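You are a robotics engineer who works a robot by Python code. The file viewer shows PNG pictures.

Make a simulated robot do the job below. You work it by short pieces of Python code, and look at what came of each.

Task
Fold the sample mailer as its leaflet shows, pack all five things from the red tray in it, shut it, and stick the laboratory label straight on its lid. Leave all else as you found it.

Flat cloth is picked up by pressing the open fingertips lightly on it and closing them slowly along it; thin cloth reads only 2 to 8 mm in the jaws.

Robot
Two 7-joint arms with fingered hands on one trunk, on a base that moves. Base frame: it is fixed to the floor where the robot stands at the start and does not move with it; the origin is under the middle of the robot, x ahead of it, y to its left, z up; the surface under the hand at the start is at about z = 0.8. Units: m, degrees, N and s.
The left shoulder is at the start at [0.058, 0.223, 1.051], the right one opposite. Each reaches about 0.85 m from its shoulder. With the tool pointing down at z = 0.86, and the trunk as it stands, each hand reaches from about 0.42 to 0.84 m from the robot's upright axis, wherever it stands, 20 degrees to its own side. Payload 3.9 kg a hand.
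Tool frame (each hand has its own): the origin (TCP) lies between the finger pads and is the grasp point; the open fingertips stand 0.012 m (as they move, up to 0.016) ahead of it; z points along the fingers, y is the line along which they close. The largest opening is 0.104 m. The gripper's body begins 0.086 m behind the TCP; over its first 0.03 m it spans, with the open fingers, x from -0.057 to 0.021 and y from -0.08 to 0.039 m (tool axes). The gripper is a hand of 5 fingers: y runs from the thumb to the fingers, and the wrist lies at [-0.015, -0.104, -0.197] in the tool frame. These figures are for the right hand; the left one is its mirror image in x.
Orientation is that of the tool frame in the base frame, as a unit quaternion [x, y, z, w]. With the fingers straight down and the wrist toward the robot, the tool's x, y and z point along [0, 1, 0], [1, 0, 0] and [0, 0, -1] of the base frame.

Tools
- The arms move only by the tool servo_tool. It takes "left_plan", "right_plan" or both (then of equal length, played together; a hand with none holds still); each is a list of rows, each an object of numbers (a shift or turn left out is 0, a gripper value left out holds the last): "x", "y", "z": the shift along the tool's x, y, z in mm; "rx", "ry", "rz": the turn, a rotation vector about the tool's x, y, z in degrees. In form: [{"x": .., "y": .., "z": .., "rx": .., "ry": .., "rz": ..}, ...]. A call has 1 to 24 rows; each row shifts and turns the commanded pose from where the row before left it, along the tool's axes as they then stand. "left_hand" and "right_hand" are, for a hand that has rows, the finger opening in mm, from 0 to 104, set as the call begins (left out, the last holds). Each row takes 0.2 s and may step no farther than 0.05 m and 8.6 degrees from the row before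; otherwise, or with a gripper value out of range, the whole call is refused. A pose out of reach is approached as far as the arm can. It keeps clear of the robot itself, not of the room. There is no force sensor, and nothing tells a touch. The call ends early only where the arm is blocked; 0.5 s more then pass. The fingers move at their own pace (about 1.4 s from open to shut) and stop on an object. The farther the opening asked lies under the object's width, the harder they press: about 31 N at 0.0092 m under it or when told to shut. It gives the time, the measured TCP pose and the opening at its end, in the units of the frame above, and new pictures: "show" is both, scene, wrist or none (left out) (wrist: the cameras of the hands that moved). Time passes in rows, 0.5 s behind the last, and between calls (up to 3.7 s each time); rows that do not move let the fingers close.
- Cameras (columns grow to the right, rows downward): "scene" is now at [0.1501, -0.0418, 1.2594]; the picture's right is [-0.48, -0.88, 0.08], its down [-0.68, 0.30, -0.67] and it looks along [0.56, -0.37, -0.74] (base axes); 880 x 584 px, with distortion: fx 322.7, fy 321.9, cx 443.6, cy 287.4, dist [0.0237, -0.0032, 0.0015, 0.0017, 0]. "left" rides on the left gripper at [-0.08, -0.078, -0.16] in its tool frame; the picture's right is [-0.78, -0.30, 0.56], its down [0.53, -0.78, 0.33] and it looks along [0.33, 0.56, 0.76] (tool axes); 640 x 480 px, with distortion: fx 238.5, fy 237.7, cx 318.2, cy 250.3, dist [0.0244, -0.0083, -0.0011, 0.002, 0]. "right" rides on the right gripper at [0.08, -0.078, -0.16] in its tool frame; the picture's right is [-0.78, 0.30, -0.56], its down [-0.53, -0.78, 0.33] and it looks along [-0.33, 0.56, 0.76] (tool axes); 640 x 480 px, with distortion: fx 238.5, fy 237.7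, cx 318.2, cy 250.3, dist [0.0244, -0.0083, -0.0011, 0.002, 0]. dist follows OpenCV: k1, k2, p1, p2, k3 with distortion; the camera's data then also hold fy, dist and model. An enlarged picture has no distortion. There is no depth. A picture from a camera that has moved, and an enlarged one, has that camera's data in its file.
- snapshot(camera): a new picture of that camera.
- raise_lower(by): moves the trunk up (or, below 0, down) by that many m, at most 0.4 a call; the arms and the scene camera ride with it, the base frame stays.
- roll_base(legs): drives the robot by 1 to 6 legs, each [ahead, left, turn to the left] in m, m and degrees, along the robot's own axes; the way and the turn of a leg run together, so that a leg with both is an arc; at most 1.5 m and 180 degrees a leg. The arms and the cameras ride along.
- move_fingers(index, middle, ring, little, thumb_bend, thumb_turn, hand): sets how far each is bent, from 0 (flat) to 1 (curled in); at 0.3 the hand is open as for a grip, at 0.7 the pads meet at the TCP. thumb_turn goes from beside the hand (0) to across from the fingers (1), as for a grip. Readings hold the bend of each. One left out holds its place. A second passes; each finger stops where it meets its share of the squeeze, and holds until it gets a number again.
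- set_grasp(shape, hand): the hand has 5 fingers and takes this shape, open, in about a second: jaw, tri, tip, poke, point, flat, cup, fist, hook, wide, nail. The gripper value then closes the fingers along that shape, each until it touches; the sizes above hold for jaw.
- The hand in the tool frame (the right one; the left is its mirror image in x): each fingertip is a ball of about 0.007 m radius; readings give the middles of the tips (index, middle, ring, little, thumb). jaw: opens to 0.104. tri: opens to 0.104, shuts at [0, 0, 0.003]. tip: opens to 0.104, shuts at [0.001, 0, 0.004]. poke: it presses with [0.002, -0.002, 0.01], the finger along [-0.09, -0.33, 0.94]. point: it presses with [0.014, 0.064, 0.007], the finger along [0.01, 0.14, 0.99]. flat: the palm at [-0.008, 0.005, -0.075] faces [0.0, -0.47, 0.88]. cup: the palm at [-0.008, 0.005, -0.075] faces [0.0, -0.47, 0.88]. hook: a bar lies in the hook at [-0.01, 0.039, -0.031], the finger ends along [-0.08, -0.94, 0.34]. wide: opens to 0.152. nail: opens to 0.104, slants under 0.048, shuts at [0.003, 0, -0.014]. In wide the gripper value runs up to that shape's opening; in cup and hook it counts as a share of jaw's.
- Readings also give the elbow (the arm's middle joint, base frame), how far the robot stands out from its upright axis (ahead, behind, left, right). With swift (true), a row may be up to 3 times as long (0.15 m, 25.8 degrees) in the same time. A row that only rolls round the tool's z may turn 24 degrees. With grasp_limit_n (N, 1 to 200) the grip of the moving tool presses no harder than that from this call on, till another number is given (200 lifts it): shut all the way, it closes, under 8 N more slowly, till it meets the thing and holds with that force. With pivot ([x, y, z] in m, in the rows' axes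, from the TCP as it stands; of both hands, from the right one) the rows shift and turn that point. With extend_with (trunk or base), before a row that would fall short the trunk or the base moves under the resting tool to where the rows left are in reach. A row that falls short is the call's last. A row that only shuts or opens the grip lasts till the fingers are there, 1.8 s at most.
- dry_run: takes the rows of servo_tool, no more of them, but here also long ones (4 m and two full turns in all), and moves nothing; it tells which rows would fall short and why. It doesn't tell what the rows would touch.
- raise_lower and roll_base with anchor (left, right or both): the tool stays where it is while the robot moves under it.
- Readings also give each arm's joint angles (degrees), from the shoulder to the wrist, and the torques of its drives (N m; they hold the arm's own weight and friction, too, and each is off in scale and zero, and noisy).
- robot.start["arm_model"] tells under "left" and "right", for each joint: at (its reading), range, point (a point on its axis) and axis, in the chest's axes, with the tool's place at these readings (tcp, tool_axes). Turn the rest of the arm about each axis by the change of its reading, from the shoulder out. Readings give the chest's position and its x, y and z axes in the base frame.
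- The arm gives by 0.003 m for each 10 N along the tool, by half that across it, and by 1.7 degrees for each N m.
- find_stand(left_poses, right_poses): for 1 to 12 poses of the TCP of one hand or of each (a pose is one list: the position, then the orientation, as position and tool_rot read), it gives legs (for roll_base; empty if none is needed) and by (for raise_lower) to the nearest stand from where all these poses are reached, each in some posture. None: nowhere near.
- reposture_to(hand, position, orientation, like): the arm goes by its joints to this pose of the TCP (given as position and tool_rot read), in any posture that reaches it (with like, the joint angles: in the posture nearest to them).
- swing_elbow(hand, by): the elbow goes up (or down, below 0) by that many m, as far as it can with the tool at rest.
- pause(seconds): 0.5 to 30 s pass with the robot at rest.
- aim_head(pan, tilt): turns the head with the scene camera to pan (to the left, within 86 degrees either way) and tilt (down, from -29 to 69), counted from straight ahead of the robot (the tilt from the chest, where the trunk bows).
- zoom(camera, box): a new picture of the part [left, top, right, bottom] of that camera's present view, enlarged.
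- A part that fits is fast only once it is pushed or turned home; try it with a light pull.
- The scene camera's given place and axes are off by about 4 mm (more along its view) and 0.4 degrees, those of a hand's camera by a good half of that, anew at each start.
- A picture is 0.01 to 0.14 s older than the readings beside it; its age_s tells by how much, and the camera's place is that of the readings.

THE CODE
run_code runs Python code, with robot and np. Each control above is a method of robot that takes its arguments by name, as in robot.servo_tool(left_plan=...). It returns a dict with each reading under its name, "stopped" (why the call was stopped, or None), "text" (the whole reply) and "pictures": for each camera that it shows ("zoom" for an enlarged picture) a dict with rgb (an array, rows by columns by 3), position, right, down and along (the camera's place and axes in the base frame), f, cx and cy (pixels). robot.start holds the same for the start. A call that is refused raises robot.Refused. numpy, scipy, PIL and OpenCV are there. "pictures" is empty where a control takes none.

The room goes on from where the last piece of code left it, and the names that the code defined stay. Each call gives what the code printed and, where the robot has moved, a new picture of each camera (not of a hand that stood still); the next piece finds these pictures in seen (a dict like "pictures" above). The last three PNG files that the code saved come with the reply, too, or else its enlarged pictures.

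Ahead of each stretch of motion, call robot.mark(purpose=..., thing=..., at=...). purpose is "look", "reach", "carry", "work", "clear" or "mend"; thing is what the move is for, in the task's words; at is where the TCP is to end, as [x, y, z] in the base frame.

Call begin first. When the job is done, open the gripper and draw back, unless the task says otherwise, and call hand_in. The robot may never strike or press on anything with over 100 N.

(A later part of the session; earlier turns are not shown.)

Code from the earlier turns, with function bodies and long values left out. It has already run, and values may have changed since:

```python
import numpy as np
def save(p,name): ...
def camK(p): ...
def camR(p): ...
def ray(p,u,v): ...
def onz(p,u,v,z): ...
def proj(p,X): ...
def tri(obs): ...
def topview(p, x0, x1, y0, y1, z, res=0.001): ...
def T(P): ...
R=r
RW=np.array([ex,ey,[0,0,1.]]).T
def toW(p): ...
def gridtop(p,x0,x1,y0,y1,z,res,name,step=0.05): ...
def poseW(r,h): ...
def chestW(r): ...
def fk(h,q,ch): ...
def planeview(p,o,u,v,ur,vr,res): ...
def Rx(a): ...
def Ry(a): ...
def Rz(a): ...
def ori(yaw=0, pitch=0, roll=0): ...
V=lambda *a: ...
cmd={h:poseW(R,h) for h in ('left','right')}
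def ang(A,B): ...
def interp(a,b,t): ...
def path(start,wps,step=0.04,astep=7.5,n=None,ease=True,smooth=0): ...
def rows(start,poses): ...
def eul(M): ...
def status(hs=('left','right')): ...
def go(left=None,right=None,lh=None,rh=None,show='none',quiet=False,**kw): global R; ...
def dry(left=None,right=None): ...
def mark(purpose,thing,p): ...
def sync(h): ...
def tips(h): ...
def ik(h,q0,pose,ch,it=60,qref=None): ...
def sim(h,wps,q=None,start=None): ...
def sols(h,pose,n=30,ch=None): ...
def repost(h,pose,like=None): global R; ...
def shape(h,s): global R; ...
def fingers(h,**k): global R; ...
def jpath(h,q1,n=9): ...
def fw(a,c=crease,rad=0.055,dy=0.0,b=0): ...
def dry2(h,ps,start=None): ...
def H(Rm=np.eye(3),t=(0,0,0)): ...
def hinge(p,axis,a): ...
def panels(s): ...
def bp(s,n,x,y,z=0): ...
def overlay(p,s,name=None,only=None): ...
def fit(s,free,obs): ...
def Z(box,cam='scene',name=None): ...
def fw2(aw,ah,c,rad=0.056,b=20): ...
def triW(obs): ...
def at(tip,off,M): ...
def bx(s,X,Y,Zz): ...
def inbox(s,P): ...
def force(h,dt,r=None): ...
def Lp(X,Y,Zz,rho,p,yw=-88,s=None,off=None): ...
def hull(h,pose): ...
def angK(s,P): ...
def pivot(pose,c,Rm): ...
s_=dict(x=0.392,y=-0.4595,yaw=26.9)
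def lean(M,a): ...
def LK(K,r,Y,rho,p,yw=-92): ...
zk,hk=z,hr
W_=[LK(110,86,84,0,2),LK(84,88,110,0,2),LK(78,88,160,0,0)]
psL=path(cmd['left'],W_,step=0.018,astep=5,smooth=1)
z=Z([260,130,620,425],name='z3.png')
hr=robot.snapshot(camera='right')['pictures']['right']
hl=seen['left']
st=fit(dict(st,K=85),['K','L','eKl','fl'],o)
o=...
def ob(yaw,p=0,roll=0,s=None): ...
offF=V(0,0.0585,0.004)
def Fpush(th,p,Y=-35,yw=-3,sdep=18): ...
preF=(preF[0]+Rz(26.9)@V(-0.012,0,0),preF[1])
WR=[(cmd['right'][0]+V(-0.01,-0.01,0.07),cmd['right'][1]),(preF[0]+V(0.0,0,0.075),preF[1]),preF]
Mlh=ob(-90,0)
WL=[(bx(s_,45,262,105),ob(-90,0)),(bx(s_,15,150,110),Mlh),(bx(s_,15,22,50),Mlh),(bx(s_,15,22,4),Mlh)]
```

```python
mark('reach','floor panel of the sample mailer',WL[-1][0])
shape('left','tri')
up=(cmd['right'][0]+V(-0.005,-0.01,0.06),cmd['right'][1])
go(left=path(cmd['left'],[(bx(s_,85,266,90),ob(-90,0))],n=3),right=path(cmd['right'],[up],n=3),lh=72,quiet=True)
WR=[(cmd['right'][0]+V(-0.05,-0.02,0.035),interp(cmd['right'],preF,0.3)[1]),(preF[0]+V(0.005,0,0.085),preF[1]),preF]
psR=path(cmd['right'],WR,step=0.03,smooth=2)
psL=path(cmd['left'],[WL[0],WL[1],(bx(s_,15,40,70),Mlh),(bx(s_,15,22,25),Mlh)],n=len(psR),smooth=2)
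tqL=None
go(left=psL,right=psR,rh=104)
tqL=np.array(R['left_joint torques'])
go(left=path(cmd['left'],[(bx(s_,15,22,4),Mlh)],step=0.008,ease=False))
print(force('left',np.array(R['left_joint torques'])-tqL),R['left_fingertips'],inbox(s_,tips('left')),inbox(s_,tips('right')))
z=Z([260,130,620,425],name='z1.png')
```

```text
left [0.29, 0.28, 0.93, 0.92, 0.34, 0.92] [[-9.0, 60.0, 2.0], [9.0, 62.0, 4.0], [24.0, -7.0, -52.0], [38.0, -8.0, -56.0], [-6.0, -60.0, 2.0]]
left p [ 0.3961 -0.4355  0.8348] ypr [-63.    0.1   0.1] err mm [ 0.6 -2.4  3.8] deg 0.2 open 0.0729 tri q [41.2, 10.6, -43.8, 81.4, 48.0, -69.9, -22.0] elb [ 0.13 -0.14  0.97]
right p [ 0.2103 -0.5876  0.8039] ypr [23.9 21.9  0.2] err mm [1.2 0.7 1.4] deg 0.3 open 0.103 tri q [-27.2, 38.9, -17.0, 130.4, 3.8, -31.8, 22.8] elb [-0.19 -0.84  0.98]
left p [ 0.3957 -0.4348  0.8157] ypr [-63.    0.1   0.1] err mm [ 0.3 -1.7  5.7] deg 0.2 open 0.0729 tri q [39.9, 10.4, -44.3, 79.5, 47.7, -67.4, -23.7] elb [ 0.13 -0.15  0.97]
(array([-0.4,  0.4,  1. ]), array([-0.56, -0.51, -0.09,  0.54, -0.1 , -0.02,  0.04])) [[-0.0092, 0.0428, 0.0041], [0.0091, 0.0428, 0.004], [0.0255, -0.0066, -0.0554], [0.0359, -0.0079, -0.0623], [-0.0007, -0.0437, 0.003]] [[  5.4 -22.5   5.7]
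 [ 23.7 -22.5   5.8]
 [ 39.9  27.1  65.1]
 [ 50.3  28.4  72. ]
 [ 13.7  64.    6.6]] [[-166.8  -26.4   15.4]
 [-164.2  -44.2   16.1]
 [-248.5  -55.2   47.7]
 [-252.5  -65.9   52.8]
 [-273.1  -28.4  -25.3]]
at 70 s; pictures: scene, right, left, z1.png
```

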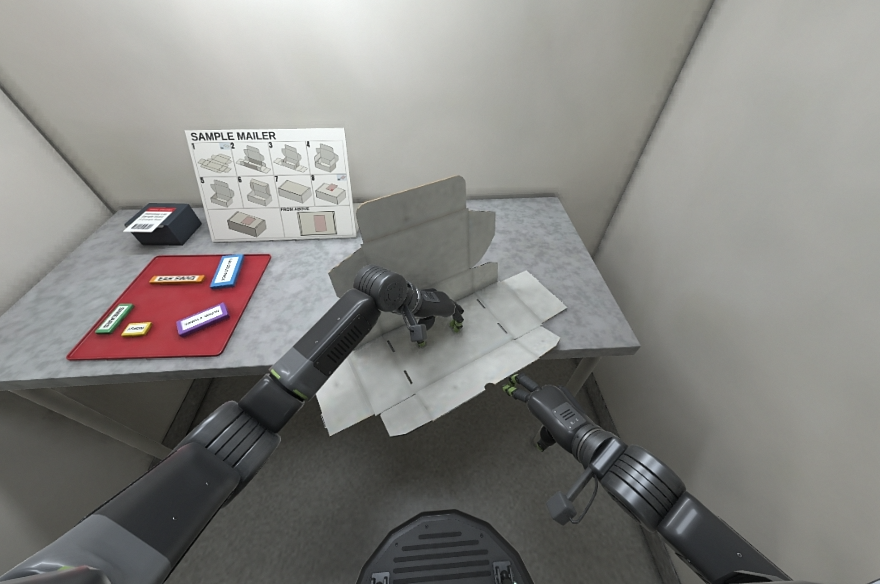

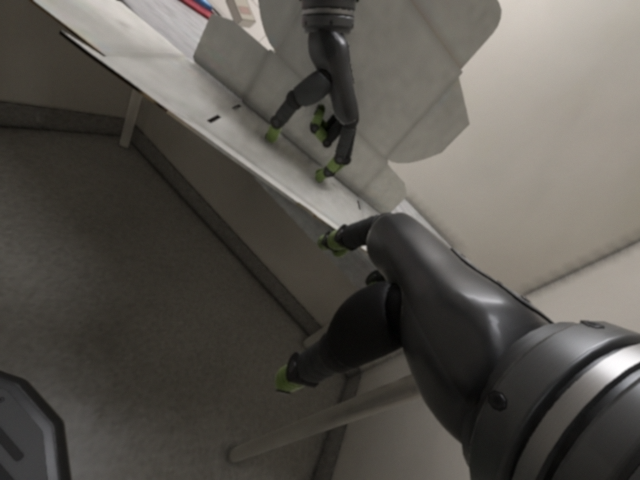

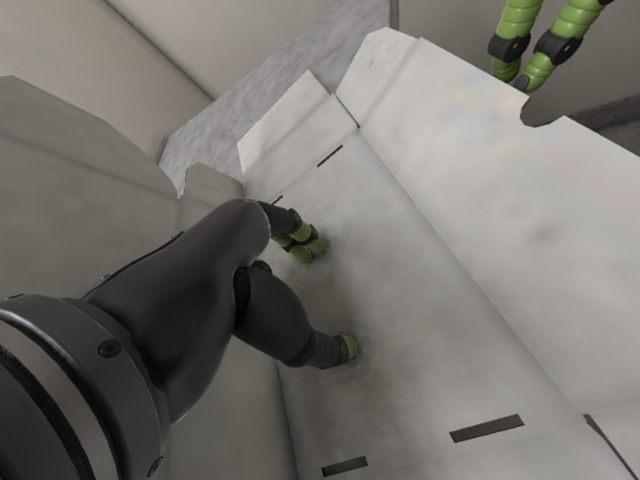

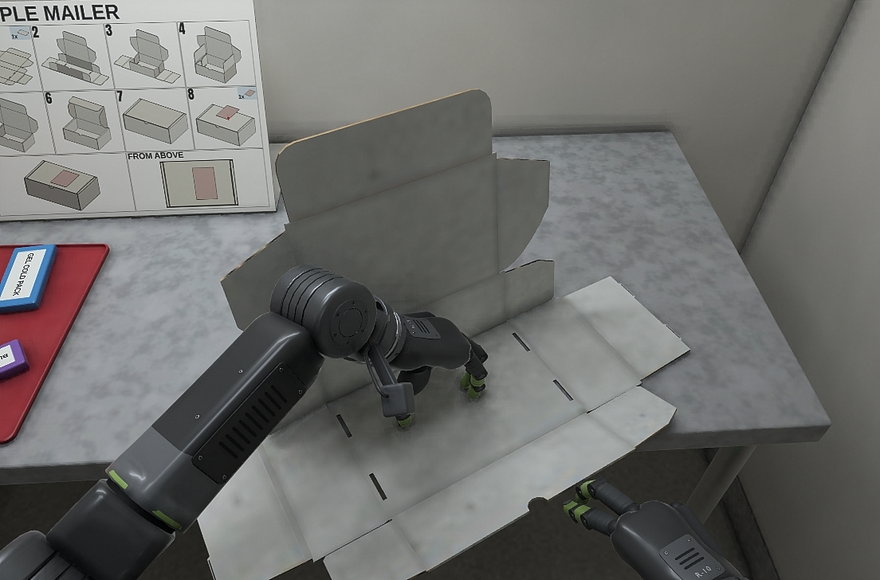

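```python
W_=[Fpush(t,p,sdep=sd) for t,p,sd in ((26,22,18),(40,22,16),(55,21,16),(70,20,16),(85,19,16),(100,18,16),(112,18,16),(122,18,16),(130,18,16))]
psR=[cmd['right']]+path(cmd['right'],W_,step=0.011,smooth=1)
psL=path(cmd['left'],[(bx(s_,15,22,-4),Mlh)],n=2)
mark('work','front wall of the sample mailer',W_[-1][0])
go(left=psL,right=psR)
print(force('left',np.array(R['left_joint torques'])-tqL),R['right_fingertips'],inbox(s_,tips('left')),inbox(s_,tips('right')))
z=Z([260,130,620,425],name='z1.png')
```

```text
left p [ 0.3973 -0.4351  0.8142] ypr [-62.9   0.6   0.4] err mm [ 1.9 -2.  12.2] deg 0.8 open 0.0716 tri q [39.8, 10.4, -44.2, 79.1, 47.6, -66.6, -24.1] elb [ 0.12 -0.15  0.97]
right p [ 0.3118 -0.5365  0.8487] ypr [24.1 18.1 -0.1] err mm [-0.6 -0.8  1.8] deg 0.2 open 0.0994 tri q [3.1, 30.6, -27.6, 124.1, 13.0, -55.5, 19.2] elb [-0.06 -0.8   0.92]
(array([ 0.8,  3.4, 14.8]), array([-0.49,  0.45,  0.11,  0.16,  0.02,  0.02, -0.02])) [[0.0087, 0.0585, 0.003], [-0.0083, 0.0574, 0.0041], [-0.0247, -0.0069, -0.056], [-0.0356, -0.0082, -0.0621], [0.0004, -0.0583, 0.0021]] [[  8.3 -25.    5.2]
 [ 25.1 -23.4   4.7]
 [ 40.9  26.7  63.7]
 [ 51.2  28.1  70.7]
 [ 14.9  63.1   4.7]] [[ -49.4  -26.5   58. ]
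 [ -51.   -43.4   56.6]
 [-131.4  -55.8   93.8]
 [-135.1  -66.6   99.3]
 [-161.   -29.4   22.6]]
at 74 s; pictures: scene, right, z1.png
```

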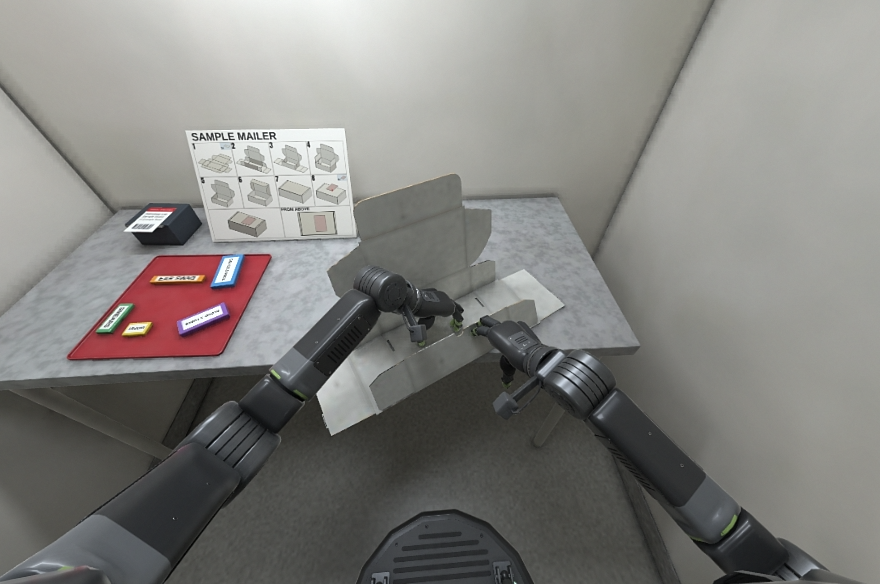

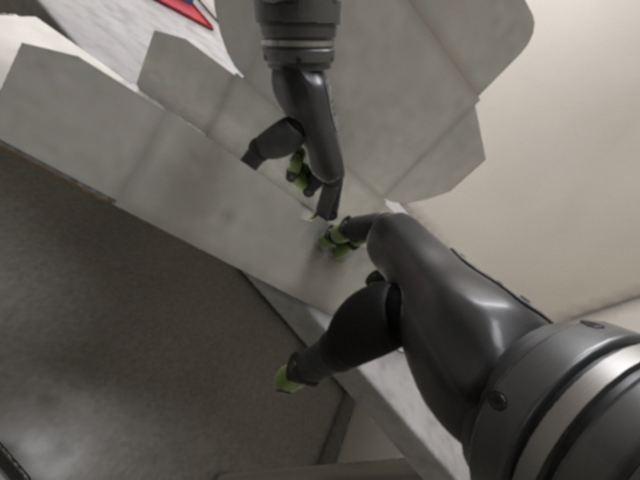

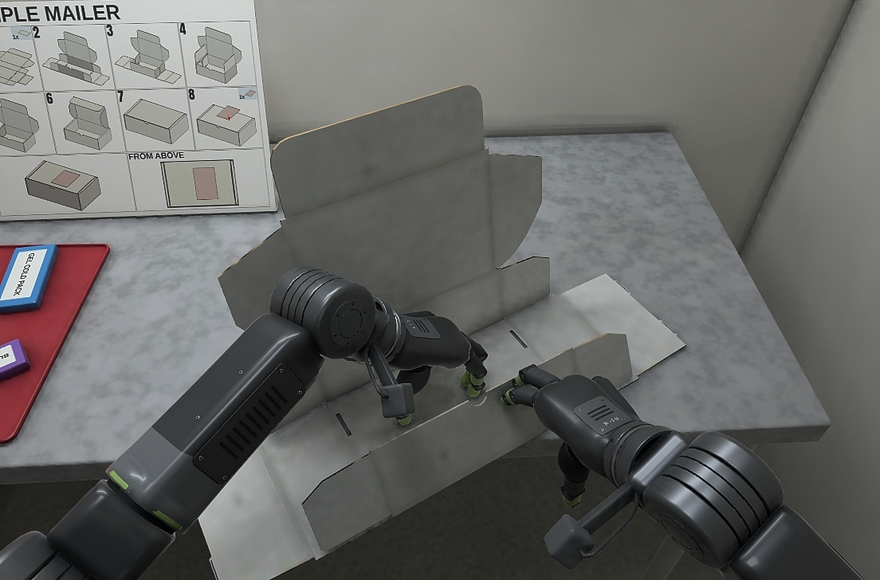

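```python
hr=seen['right']
o=[(z,'base',43.3,121.8,344,424),(z,'base',43.3,-121.8,518.5,339),(z,'Ir',75.7,-294.7,607,274),(z,'Ir',-75.7,-294.7,686,347),
(z,'eFl',-145,201.5,301,505),(z,'eFl',-157.5,177,320,485),(z,'eFr',-145,-201.5,626,335),(hr,'eFl',-145,201.5,22,43),(hr,'eFl',-157.5,177,77,57),(hr,'F',-82.5,125,114,202),
(z,'fl',292.7,188.7,218,278),(z,'fr',292.7,-188.7,542,157),(z,'L',322.5,117.5,281,221),(z,'L',322.5,-117.5,489,149),(z,'eKr',145,-201.5,549,257),(z,'K',162.5,-125,499,268),(hr,'eKl',145,201.5,156,31),(hr,'L',322.5,-117.5,479,97),(hr,'fr',292.7,-188.7,485,158)]
st=fit(dict(st,z=0.805,pit=0,rol=0,F=125,Or=0,Ol=0),['x','y','yaw','F','K','L','eKl','fl'],o)
```

```text
{'x': 0.3957, 'y': -0.4595, 'z': 0.805, 'yaw': 27.8, 'pit': 0, 'F': 120.3, 'K': 75.8, 'L': 4.4, 'Ol': 0, 'Or': 0, 'rol': 0, 'eKl': 8.2, 'fl': 5.1} res [ 0.1  4.3  0.6  3.  -1.   3.2  0.6  1.6  2.1  3.5  2.8  0.1  0.2  2.3
  2.8 -3.   4.6 -3.5  2.7  1.5 -1.   0.8 -2.5 -1.2 -1.7  1.5 -2.5  0.6
 -0.9  2.5 -0.8  1.2  2.1 -4.3  2.7  0.5  3.6 -2.9]
at 74 s; pictures: none, as the robot has not moved
```

```python
s_=dict(x=0.3957,y=-0.4595,yaw=27.5)
p0,Mh=cmd['right'];Xb=Rz(27.5)@V(1,0,0)
a1=(p0+Xb*0.0055+V(0,0,-0.004),Mh);a2=(p0+Xb*0.010+V(0,0,-0.009),Mh)
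go(right=[a1,a2])
zk=Z([260,130,620,425],name='z1.png')
W_=[(p0+Xb*-0.02+V(0,0,0.003),Mh),(p0+Xb*-0.075+Rz(27.5)@V(0,-0.03,-0.004),Mh),(p0+Xb*-0.08+Rz(27.5)@V(0,-0.10,-0.008),ob(10,15))]
psR=path(cmd['right'],W_,step=0.022,smooth=2)
print(dry2('right',psR))
mark('reach','right front ear of the sample mailer',W_[-1][0])
go(right=psR)
z=Z([260,130,620,425],name='z2.png');print(inbox(s_,tips('right')))
```

```text
right p [ 0.3216 -0.5319  0.8401] ypr [24.  18.4 -0.1] err mm [ 0.3 -0.8  2.2] deg 0.4 open 0.1021 tri q [4.1, 29.4, -28.3, 121.3, 12.5, -53.9, 18.7] elb [-0.05 -0.79  0.92]
every row is in reach
right p [ 0.289  -0.6602  0.8394] ypr [37.6 14.8  0.1] err mm [1.4 1.2 0.5] deg 0.2 open 0.1016 tri q [2.0, 65.7, -28.4, 118.4, 54.4, -28.3, 1.2] elb [-0.06 -0.93  1.07]
[[-132.2 -109.8   45.8]
 [-128.3 -126.6   44.7]
 [-203.7 -156.9   85.7]
 [-204.5 -168.1   91.3]
 [-242.3 -138.2   16.4]]
at 77 s; pictures: scene, right, z1.png, z2.png
```

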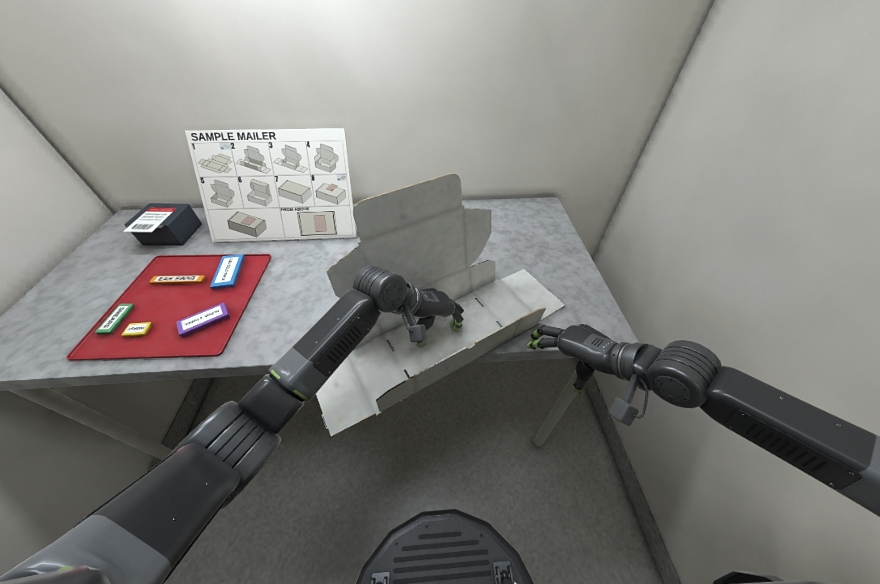

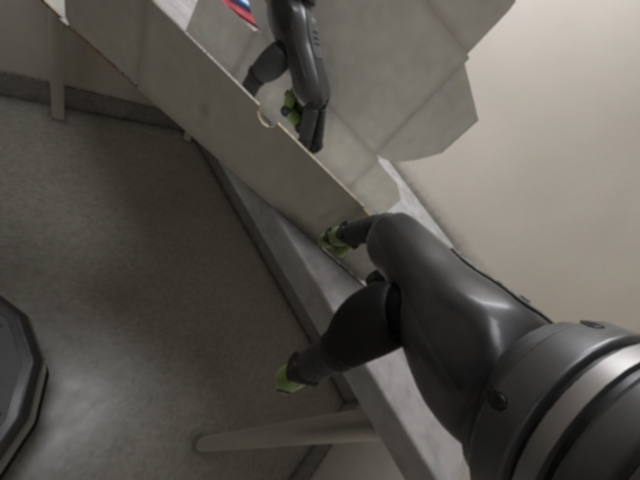

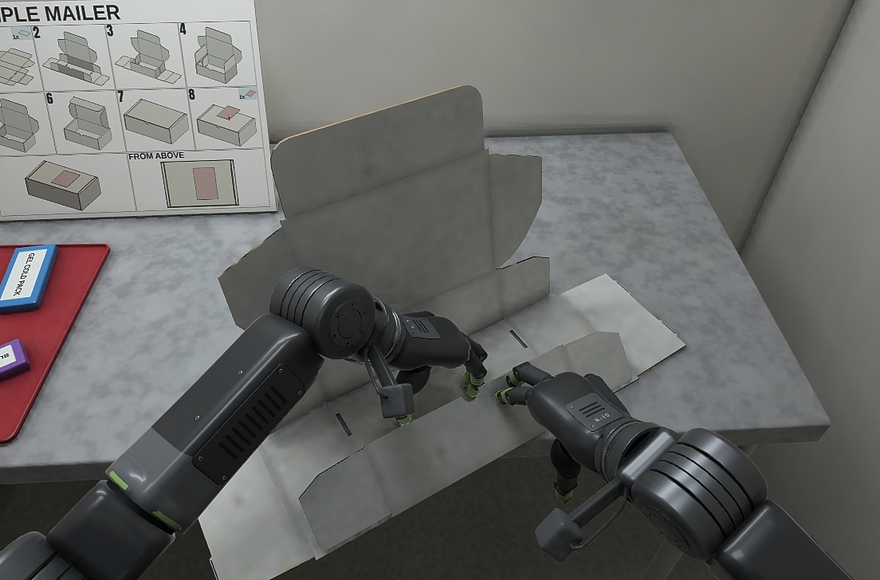

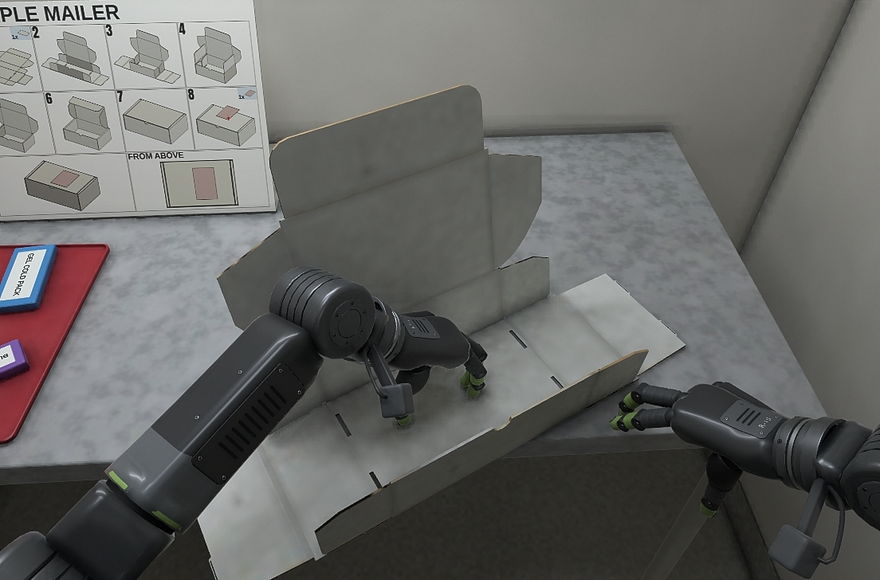

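```python
hr=seen['right']
fit(st,['F'],[(zk,'eFl',-145,201.5,299,497),(zk,'eFl',-157.5,177,316,474),(zk,'eFr',-145,-201.5,617,332)])
st=fit(st,['F','K','L'],[(z,'eFl',-145,201.5,316,531),(z,'eFr',-145,-201.5,647,351),(z,'F',-162.5,125,381,490),(z,'fl',292.7,188.7,217,278),(z,'fr',292.7,-188.7,541,157),(z,'L',322.5,117.5,280,220),(z,'L',322.5,-117.5,489,149),(z,'eKr',145,-201.5,549,257),(z,'K',162.5,-125,499,268)])
overlay(z,st,'z1.png')
print(np.round(RW.T@R['right_elbow'],3),R['stands out'])
```

```text
{'x': 0.3957, 'y': -0.4595, 'z': 0.805, 'yaw': 27.8, 'pit': 0, 'F': 139.7, 'K': 75.8, 'L': 4.4, 'Ol': 0, 'Or': 0, 'rol': 0, 'eKl': 8.2, 'fl': 5.1} res [-0.2  4.3  1.1  3.5 -2.3  4.1]
{'x': 0.3957, 'y': -0.4595, 'z': 0.805, 'yaw': 27.8, 'pit': 0, 'F': 89.3, 'K': 76.2, 'L': 4.2, 'Ol': 0, 'Or': 0, 'rol': 0, 'eKl': 8.2, 'fl': 5.1} res [-1.3  2.5  0.3  0.2  8.1 -6.7 -0.5  1.5 -1.1 -0.9 -1.   3.2 -2.2  1.
 -0.9  2.7 -0.8  1.5]
[-0.065 -0.932  1.066] [0.564, 0.353, 0.344, 0.598]
at 77 s; pictures: z1.png
```

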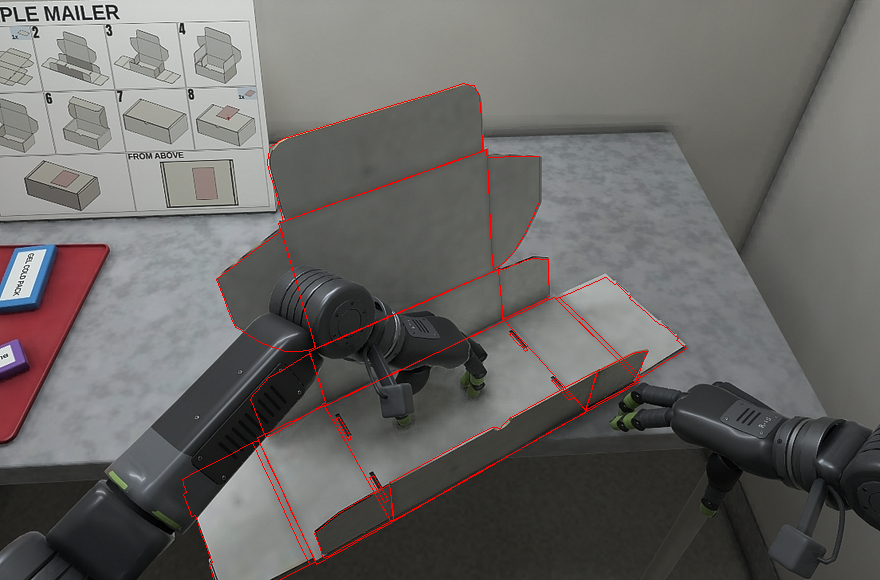

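```python
def handspheres(h,tp=None):
    tp=np.array(R[h+'_fingertips'] if tp is None else tp,float)*1000
    m=1 if h=='right' else -1
    tp=tp*V(m,1,1);S=[]
    def seg(n,a,b,r0,r1,k=4):
        for t in np.linspace(0,1,k): S.append((n,a+(b-a)*t,r0+(r1-r0)*t))
    for i,(n,x,y0,z0,l1,l2) in enumerate((('idx',11,30,-79,48,38),('mid',-9,33,-79,50,39),('ring',-28,30,-80,47,37),('lit',-45,24,-84,39,31))):
        a=V(x,y0,z0);t=tp[i];d=t[1:]-a[1:];D=min(np.linalg.norm(d),l1+l2-0.01)
        if D<60:
            an=np.radians(118);pip=a[1:]+l1*V(np.cos(an),np.sin(an))
        else:
            al=np.arccos((l1*l1+D*D-l2*l2)/(2*l1*D));an=np.arctan2(d[1],d[0])-al;pip=a[1:]+l1*V(np.cos(an),np.sin(an))
        P=V((x+t[0])/2,*pip);seg(n,a,P,9.5,9)
        if D<60:
            Dp=P+V(0,-20,-4);seg(n,P,Dp,9,8,3);seg(n,Dp,t,8,7,2)
        else: seg(n,P,t,8.5,7.2,5)
    for x in (10,-8,-26,-44): seg('palm',V(x,28,-82),V(x*0.8-3,-45,-118),13,15,5)
    tb=V(3,-25,-90);seg('thb',tb,tb+(tp[4]-tb)*0.4,17,16,3);seg('th',tb+(tp[4]-tb)*0.55,tp[4],11,7.5,5)
    w=V(-15,-104,-197);ax=V(0,0.602,0.799)
    seg('flange',w+ax*45,w+ax*75,36,34,2);S.append(('wrist',w,52));S.append(('cam',V(82,-84,-168),26));seg('cam',V(60,-84,-168),V(20,-78,-162),8,8,2)
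    return [n for n,_,_ in S],np.array([p for _,p,_ in S])*V(m,1,1)/1000,np.array([r for _,_,r in S])
def polydist(P2,poly):
    a=poly;b=np.roll(poly,-1,0);ab=b-a
    t=np.clip(((P2[:,None]-a)*ab).sum(2)/(ab*ab).sum(1),0,1)
    d=np.linalg.norm(P2[:,None]-(a+t[...,None]*ab),axis=2).min(1)
    x,y=P2[:,0:1],P2[:,1:2]
    with np.errstate(all='ignore'):
        c=((a[:,1]>y)!=(b[:,1]>y))&(x<(b[:,0]-a[:,0])*(y-a[:,1])/(b[:,1]-a[:,1])+a[:,0])
    return np.where(c.sum(1)%2==1,0,d)
def clear(h,pose,s,tp=None,thr=12,other=None):
    n,P,r=handspheres(h,tp);X=(pose[0]+P@pose[1].T)*1000;out=[]
    for k,(A,pts) in panels(s).items():
        if k.startswith('slot'): continue
        Lc=(X-A[:3,3])@A[:3,:3];d=np.hypot(polydist(Lc[:,:2],pts[:,:2]),Lc[:,2])-r-0.7
        i=d.argmin()
        if d[i]<thr: out.append('%s:%s %.0f'%(k,n[i],d[i]))
    on=X[:,0]>350-r;dz=np.where(on,X[:,2]-r-804,999);i=dz.argmin()
    if dz[i]<thr: out.append('table:%s %.0f'%(n[i],dz[i]))
    if other is not None:
        h2='left' if h=='right' else 'right';n2,P2,r2=handspheres(h2,other[2] if len(other)>2 else None);X2=(other[0]+P2@other[1].T)*1000
        D=np.linalg.norm(X[:,None]-X2,axis=2)-r[:,None]-r2;i,j=np.unravel_index(D.argmin(),D.shape)
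        if D[i,j]<45: out.append('OTHER %s-%s %.0f'%(n[i],n2[j],D[i,j]))
    return ', '.join(out)
def earpose(h,ear,e,psi,p,r=55,Zt=45,gap=0,s=None,off=None):
    s=s or st;t=dict(s);t[ear]=e;m=1 if ear[2]=='l' else -1;f=1 if ear[1]=='K' else -1
    A=panels(t)[ear][0];c=(A@V(f*(82.5+Zt),m*(125+r),0,1))[:3]/1000;no=-A[:3,2]
    M=Rz(s['yaw'])@ori(psi,p)
    sup=8+9*abs(no@M[:,0])+gap
    return at(c+no*sup/1000,offF if off is None else off,M),t
Lnow=poseW(R,'left')
EF=[(0,22,12,6),(0,22,12,0),(25,32,12,0),(50,48,11,0),(75,62,10,0),(100,75,10,0),(118,82,10,0),(132,85,10,0)]
for e,psi,p,g in EF:
    w,t=earpose('right','eFr',e,psi,p,gap=g);print(e,inbox(st,w[0]+w[1]@offF),clear('right',w,t,other=Lnow))
st2=dict(st,eFr=84)
EK=[(0,68,10,8),(0,68,10,0),(25,72,10,0),(50,76,10,0),(75,78,10,0),(100,78,10,0),(118,76,10,0),(132,72,10,0)]
for e,psi,p,g in EK:
    w,t=earpose('right','eKr',e,psi,p,gap=g,s=st2,Zt=42);print(e,inbox(st,w[0]+w[1]@offF),clear('right',w,t,other=Lnow))
print(dry2('right',[earpose('right','eFr',e,psi,p,gap=g)[0] for e,psi,p,g in EF]+[earpose('right','eKr',e,psi,p,gap=g)[0] for e,psi,p,g in EK]))
sim('right',[earpose('right','eFr',132,85,10)[0],earpose('right','eKr',0,68,10)[0],earpose('right','eKr',132,72,10)[0]])
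```

```text
0 [[-100.4 -180.    43.8]] eFr:mid 6
0 [[ -94.4 -180.    43.9]] eFr:mid -0
25 [[ -68.1 -178.7   44.2]] eFr:mid -1
50 [[ -46.3 -166.7   44.4]] eFr:mid -0
75 [[ -32.5 -148.9   44.6]] eFr:idx -0
100 [[ -26.8 -127.1   44.7]] eFr:idx -0
118 [[ -28.3 -110.9   44.7]] eFr:idx -0
132 [[-32.4 -99.   44.6]] eFr:idx -0
0 [[ 115.9 -180.    34. ]] eKr:idx -5, Ir:th 8, table:th 10
0 [[ 108.2 -180.    35.9]] eKr:idx -8, Ir:th 10
25 [[  84.7 -181.9   41.7]] eKr:idx -6
50 [[  61.  -171.9   47.5]] eKr:idx -0
75 [[  43.9 -150.8   51.7]] eKr:idx -0
100 [[  38.5 -123.7   53.1]] eKr:mid -0
118 [[  40.8 -108.1   52.5]] eKr:mid -1
132 [[ 45.4 -96.7  51.4]] eKr:mid -0
right hand would fall short: row 9, 10, 11, 12, 13, 14, 15, 16 (row 9: the arm is stretched; short by 0.148 m and 16.0 degrees; the last pose is in reach with the trunk moved by -0.15 m; with extend_w
[ 0.436 -0.616  0.844] [112.8  10.    0. ] q [  68   17  -55   20   99  -98 -115] err 0 0 elb [ 0.21 -0.72  1.09] wr [ 0.5  -0.74  1.02]
[ 0.582 -0.626  0.839] [95.8 10.   0. ] q [  75   10  -53    2   99  -87 -112] err 92 4 elb [ 0.23 -0.68  1.13] wr [ 0.51 -0.74  1.04]
[ 0.491 -0.581  0.854] [99.8 10.  -0. ] q [  71   12  -52   13   99  -89 -106] err 14 1 elb [ 0.22 -0.69  1.11] wr [ 0.51 -0.71  1.04]
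at 77 s; pictures: scene
```

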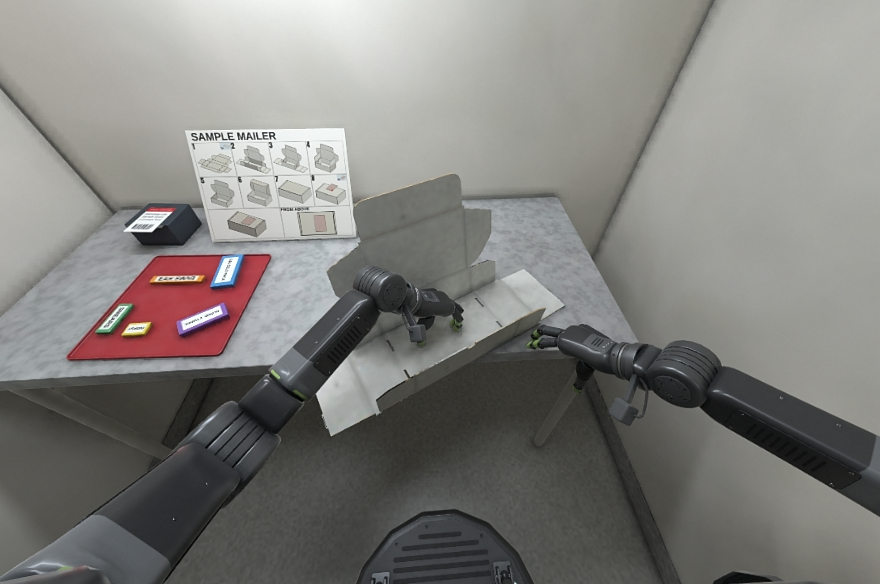

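```python
EF=[(0,18,12,10),(0,20,12,0),(25,28,12,0),(50,42,11,0),(75,55,10,0),(100,66,10,0),(118,72,10,0),(134,76,10,0)]
W_=[]
for e,psi,p,g in EF:
    w,t=earpose('right','eFr',e,psi,p,gap=g);W_.append(w);print(e,clear('right',w,t,other=Lnow))
psR=path(cmd['right'],W_,step=0.022,astep=6,smooth=1)
print(len(psR),dry2('right',psR))
mark('work','right front ear of the sample mailer',W_[-1][0])
go(right=psR)
z=Z([330,230,620,421],name='z1.png')
```

```text
0 eFr:mid 10
0 eFr:mid -0
25 eFr:mid -1
50 eFr:idx 0
75 eFr:idx -0
100 eFr:idx -0
118 eFr:idx -0
134 eFr:idx -0
15 every row is in reach
right p [ 0.4284 -0.6177  0.8437] ypr [103.8  10.    0. ] err mm [ 2.   0.3 -0.7] deg 0.0 open 0.1028 tri q [58.0, 26.3, -46.9, 43.4, 97.8, -91.3, -97.7] elb [ 0.18 -0.77  1.06]
at 81 s; pictures: scene, right, z1.png
```

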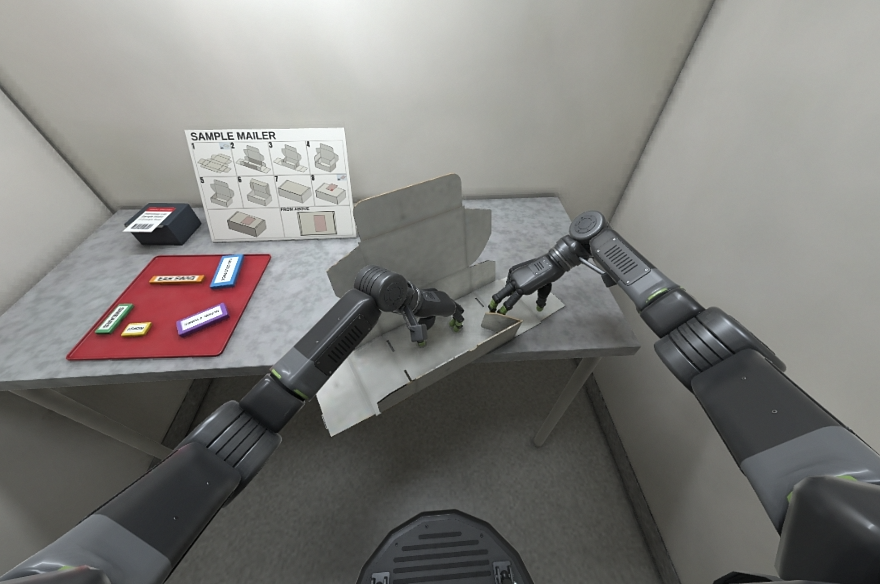

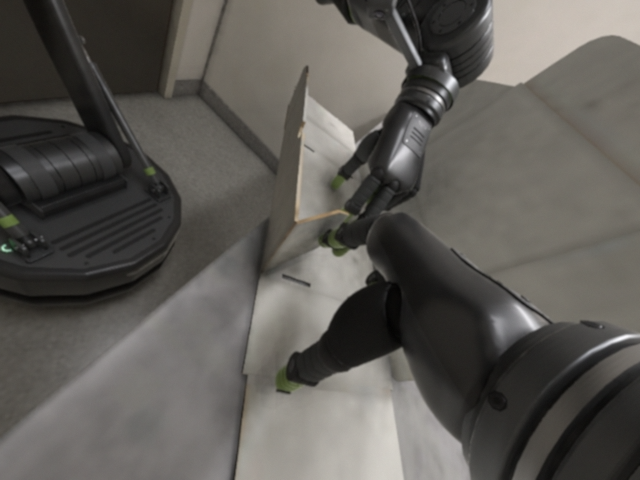

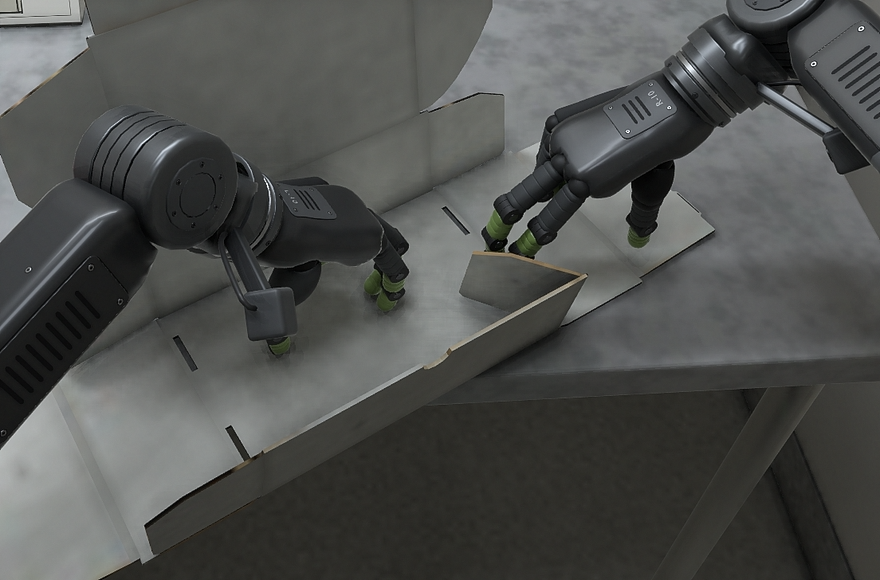

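```python
st=fit(dict(st,eFr=130),['F','eFr'],[(z,'eFr',-145,-201.5,472,253),(z,'eFr',-88,-200,461,292),(z,'F',-162.5,-125,586,276),(z,'eFl',-145,201.5,145,526)])
wR=at(V(0.50,-0.715,0.855),offF,ori(75,10))
psR=path(cmd['right'],[earpose('right','eFr',85,72,10,gap=6)[0],at(bx(s_,-10,-215,48),offF,ob(62,10)),wR],step=0.03,smooth=2)
print(len(psR),dry2('right',psR))
pl,Ml_=cmd['left']
tL=(V(0.41,-0.41,pl[2]+0.003),Rz(-29)@Ml_)
psL=[cmd['left']]*4+path(cmd['left'],[tL],astep=3.2,step=0.01)
print(len(psL),dry2('left',psL))
mark('carry','sample mailer',tL[0])
go(left=psL,right=psR)
z=Z([280,130,640,425],name='z1.png')
```

```text
{'x': 0.3957, 'y': -0.4595, 'z': 0.805, 'yaw': 27.8, 'pit': 0, 'F': 85.2, 'K': 76.2, 'L': 4.2, 'Ol': 0, 'Or': 0, 'rol': 0, 'eKl': 8.2, 'fl': 5.1, 'eFr': 126.7} res [ 2.  -1.   3.9  3.4 -1.3 -1.5 -0.6  2.2]
7 right hand would fall short: row 4, 5 (row 4: the arm is stretched; short by 0.017 m and 3.0 degrees; the last pose is in reach with the trunk moved by -0.15 m; with extend_with the robot looks for a 
15 every row is in reach
left p [ 0.3974 -0.4354  0.814 ] ypr [-63.    0.4   0.3] err mm [-12.6 -25.4   9. ] deg 29.1 open 0.0695 tri q [39.9, 10.3, -44.3, 79.1, 47.7, -66.9, -24.0] elb [ 0.13 -0.15  0.97]
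right p [ 0.4645 -0.6899  0.848 ] ypr [94.  10.2 -0.1] err mm [-20.4  81.4  -0.8] deg 19.0 open 0.1014 tri q [70.9, 19.4, -45.5, 6.2, 94.9, -93.2, -114.2] elb [ 0.21 -0.73  1.12]
at 83 s; pictures: scene, right, z1.png
```

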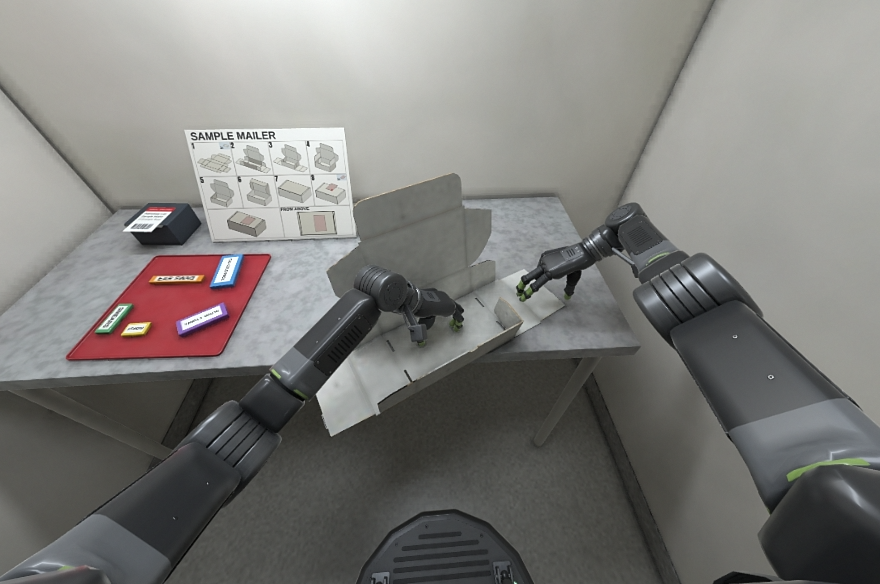

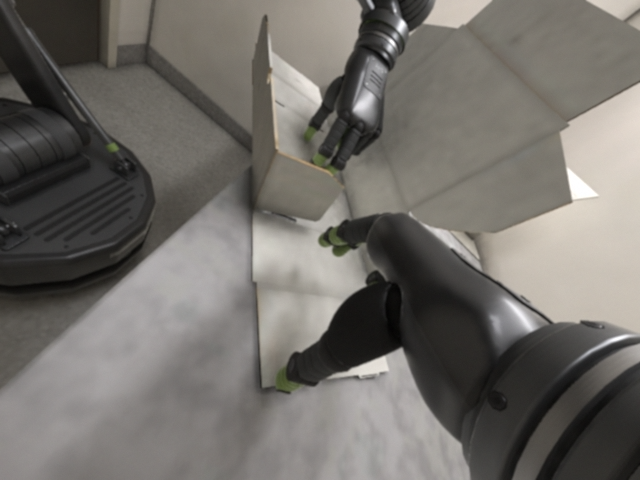

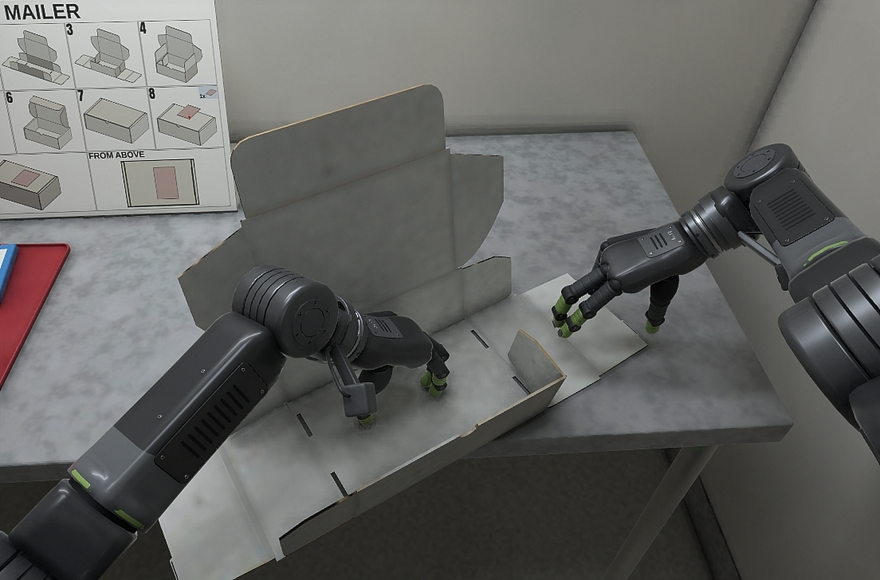

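```python
print([ (k,R[k]) for k in R if k not in ('text','pictures') and not k.startswith(('left_','right_'))])
cmd['left']=(pl,Ml_);sync('right')
_go=go
def go(left=None,right=None,check=True,**kw):
    if check:
        n=max(len(left or []),len(right or []));k=int(np.ceil(n/24))
        a={}
        for h,ps in (('left',left),('right',right)):
            if ps:
                ps=list(ps)+[ps[-1]]*(n-len(ps));idx=sorted(set(list(range(n-1,-1,-k))));a[h+'_plan']=rows(cmd[h],[ps[i] for i in idx])
        t=robot.dry_run(**a)['text']
        if 'every row is in reach' not in t: raise RuntimeError('dry: '+t[:400])
    r=_go(left=left,right=right,**kw)
    ex_=[(k,r[k]) for k in r if 'short' in k or 'clear' in k]
    if ex_: print('NOTE',ex_)
    return r
hr=seen['right']
st=fit(dict(st,eFr=80),['F','eFr'],[(z,'eFr',-145,-201.5,519,331),(z,'eFr',-88,-200,508,355),(z,'F',-162.5,-125,566,376),(z,'eFl',-145,201.5,279,540),(hr,'eFr',-88,-200,319,221),(hr,'F',-162.5,-125,275,151)])
wR=at(V(0.485,-0.715,0.855),offF,ori(62,10))
print(dry2('right',[wR]));sim('right',[wR])
```

```text
[('stopped', None), ('clock', 82.8), ('right hand out of reach, approached as far as the arm can', 'row 4 (row 4: the arm is stretched; short by 0.02 m and 3.0 degrees)'), ("left joints allow a turn about the tool's z of", [70.0, -80.0]), ("right joints allow a turn about the tool's z of", [0.0, 0.0]), ('trunk travel left (down, up)', [-0.325, 0.066]), ('robot x, y, heading', [-0.2257, -0.3638, -18.0]), ('stands out', [0.638, 0.352, 0.344, 0.471]), ('chest position', [-0.2501, -0.3565, 1.2104]), ('chest axes', [[0.9505, -0.3103, -0.0179], [0.3104, 0.9506, 0.0008], [0.0168, -0.0063, 0.9998]]), ('head pan, tilt', [-4.0, 46.0])]
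{'x': 0.3957, 'y': -0.4595, 'z': 0.805, 'yaw': 27.8, 'pit': 0, 'F': 82.5, 'K': 76.2, 'L': 4.2, 'Ol': 0, 'Or': 0, 'rol': 0, 'eKl': 8.2, 'fl': 5.1, 'eFr': 87.5} res [ 1.5  1.2  3.3  5.  -0.6  0.7  0.4  1.2 -5.1 -1.5  2.6 -6.9]
every row is in reach
[ 0.458 -0.766  0.849] [62. 10.  0.] q [ 170  -23  -36    2  104 -103 -172] err 1049 178 elb [-0.04 -0.5   1.5 ] wr [ 0.02 -0.39  1.78]
at 83 s; pictures: scene
```

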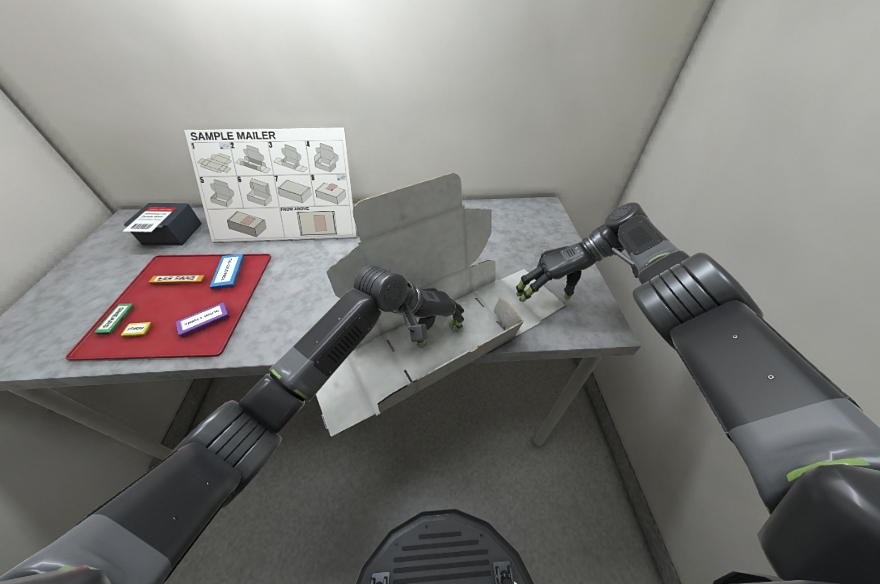

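```python
psR=path(cmd['right'],[wR],step=0.03)
psL=[cmd['left']]*2+path(cmd['left'],[tL],astep=3.2,step=0.01)
go(left=psL,right=psR)
z=Z([280,130,640,425],name='z1.png')
print(force('left',np.array(R['left_joint torques'])-tqL))
```

```text
left p [ 0.4117 -0.4136  0.8137] ypr [-91.4   0.3   0.3] err mm [ 1.7 -3.6  8.7] deg 0.8 open 0.069 tri q [49.1, 8.6, -44.4, 60.5, 69.1, -75.6, -62.8] elb [ 0.17 -0.16  1.  ]
right p [ 0.4575 -0.766   0.8489] ypr [61.9  9.9  0.1] err mm [-0.2  0.5  0.1] deg 0.2 open 0.1012 tri q [47.4, 42.5, -34.2, 52.4, 97.4, -71.4, -75.2] elb [ 0.11 -0.85  1.05]
(array([-2.3, -2.7, 11.6]), array([ 1.64, -0.4 , -0.6 , -1.07,  0.13, -0.07, -0.23]))
at 86 s; pictures: scene, right, left, z1.png
```

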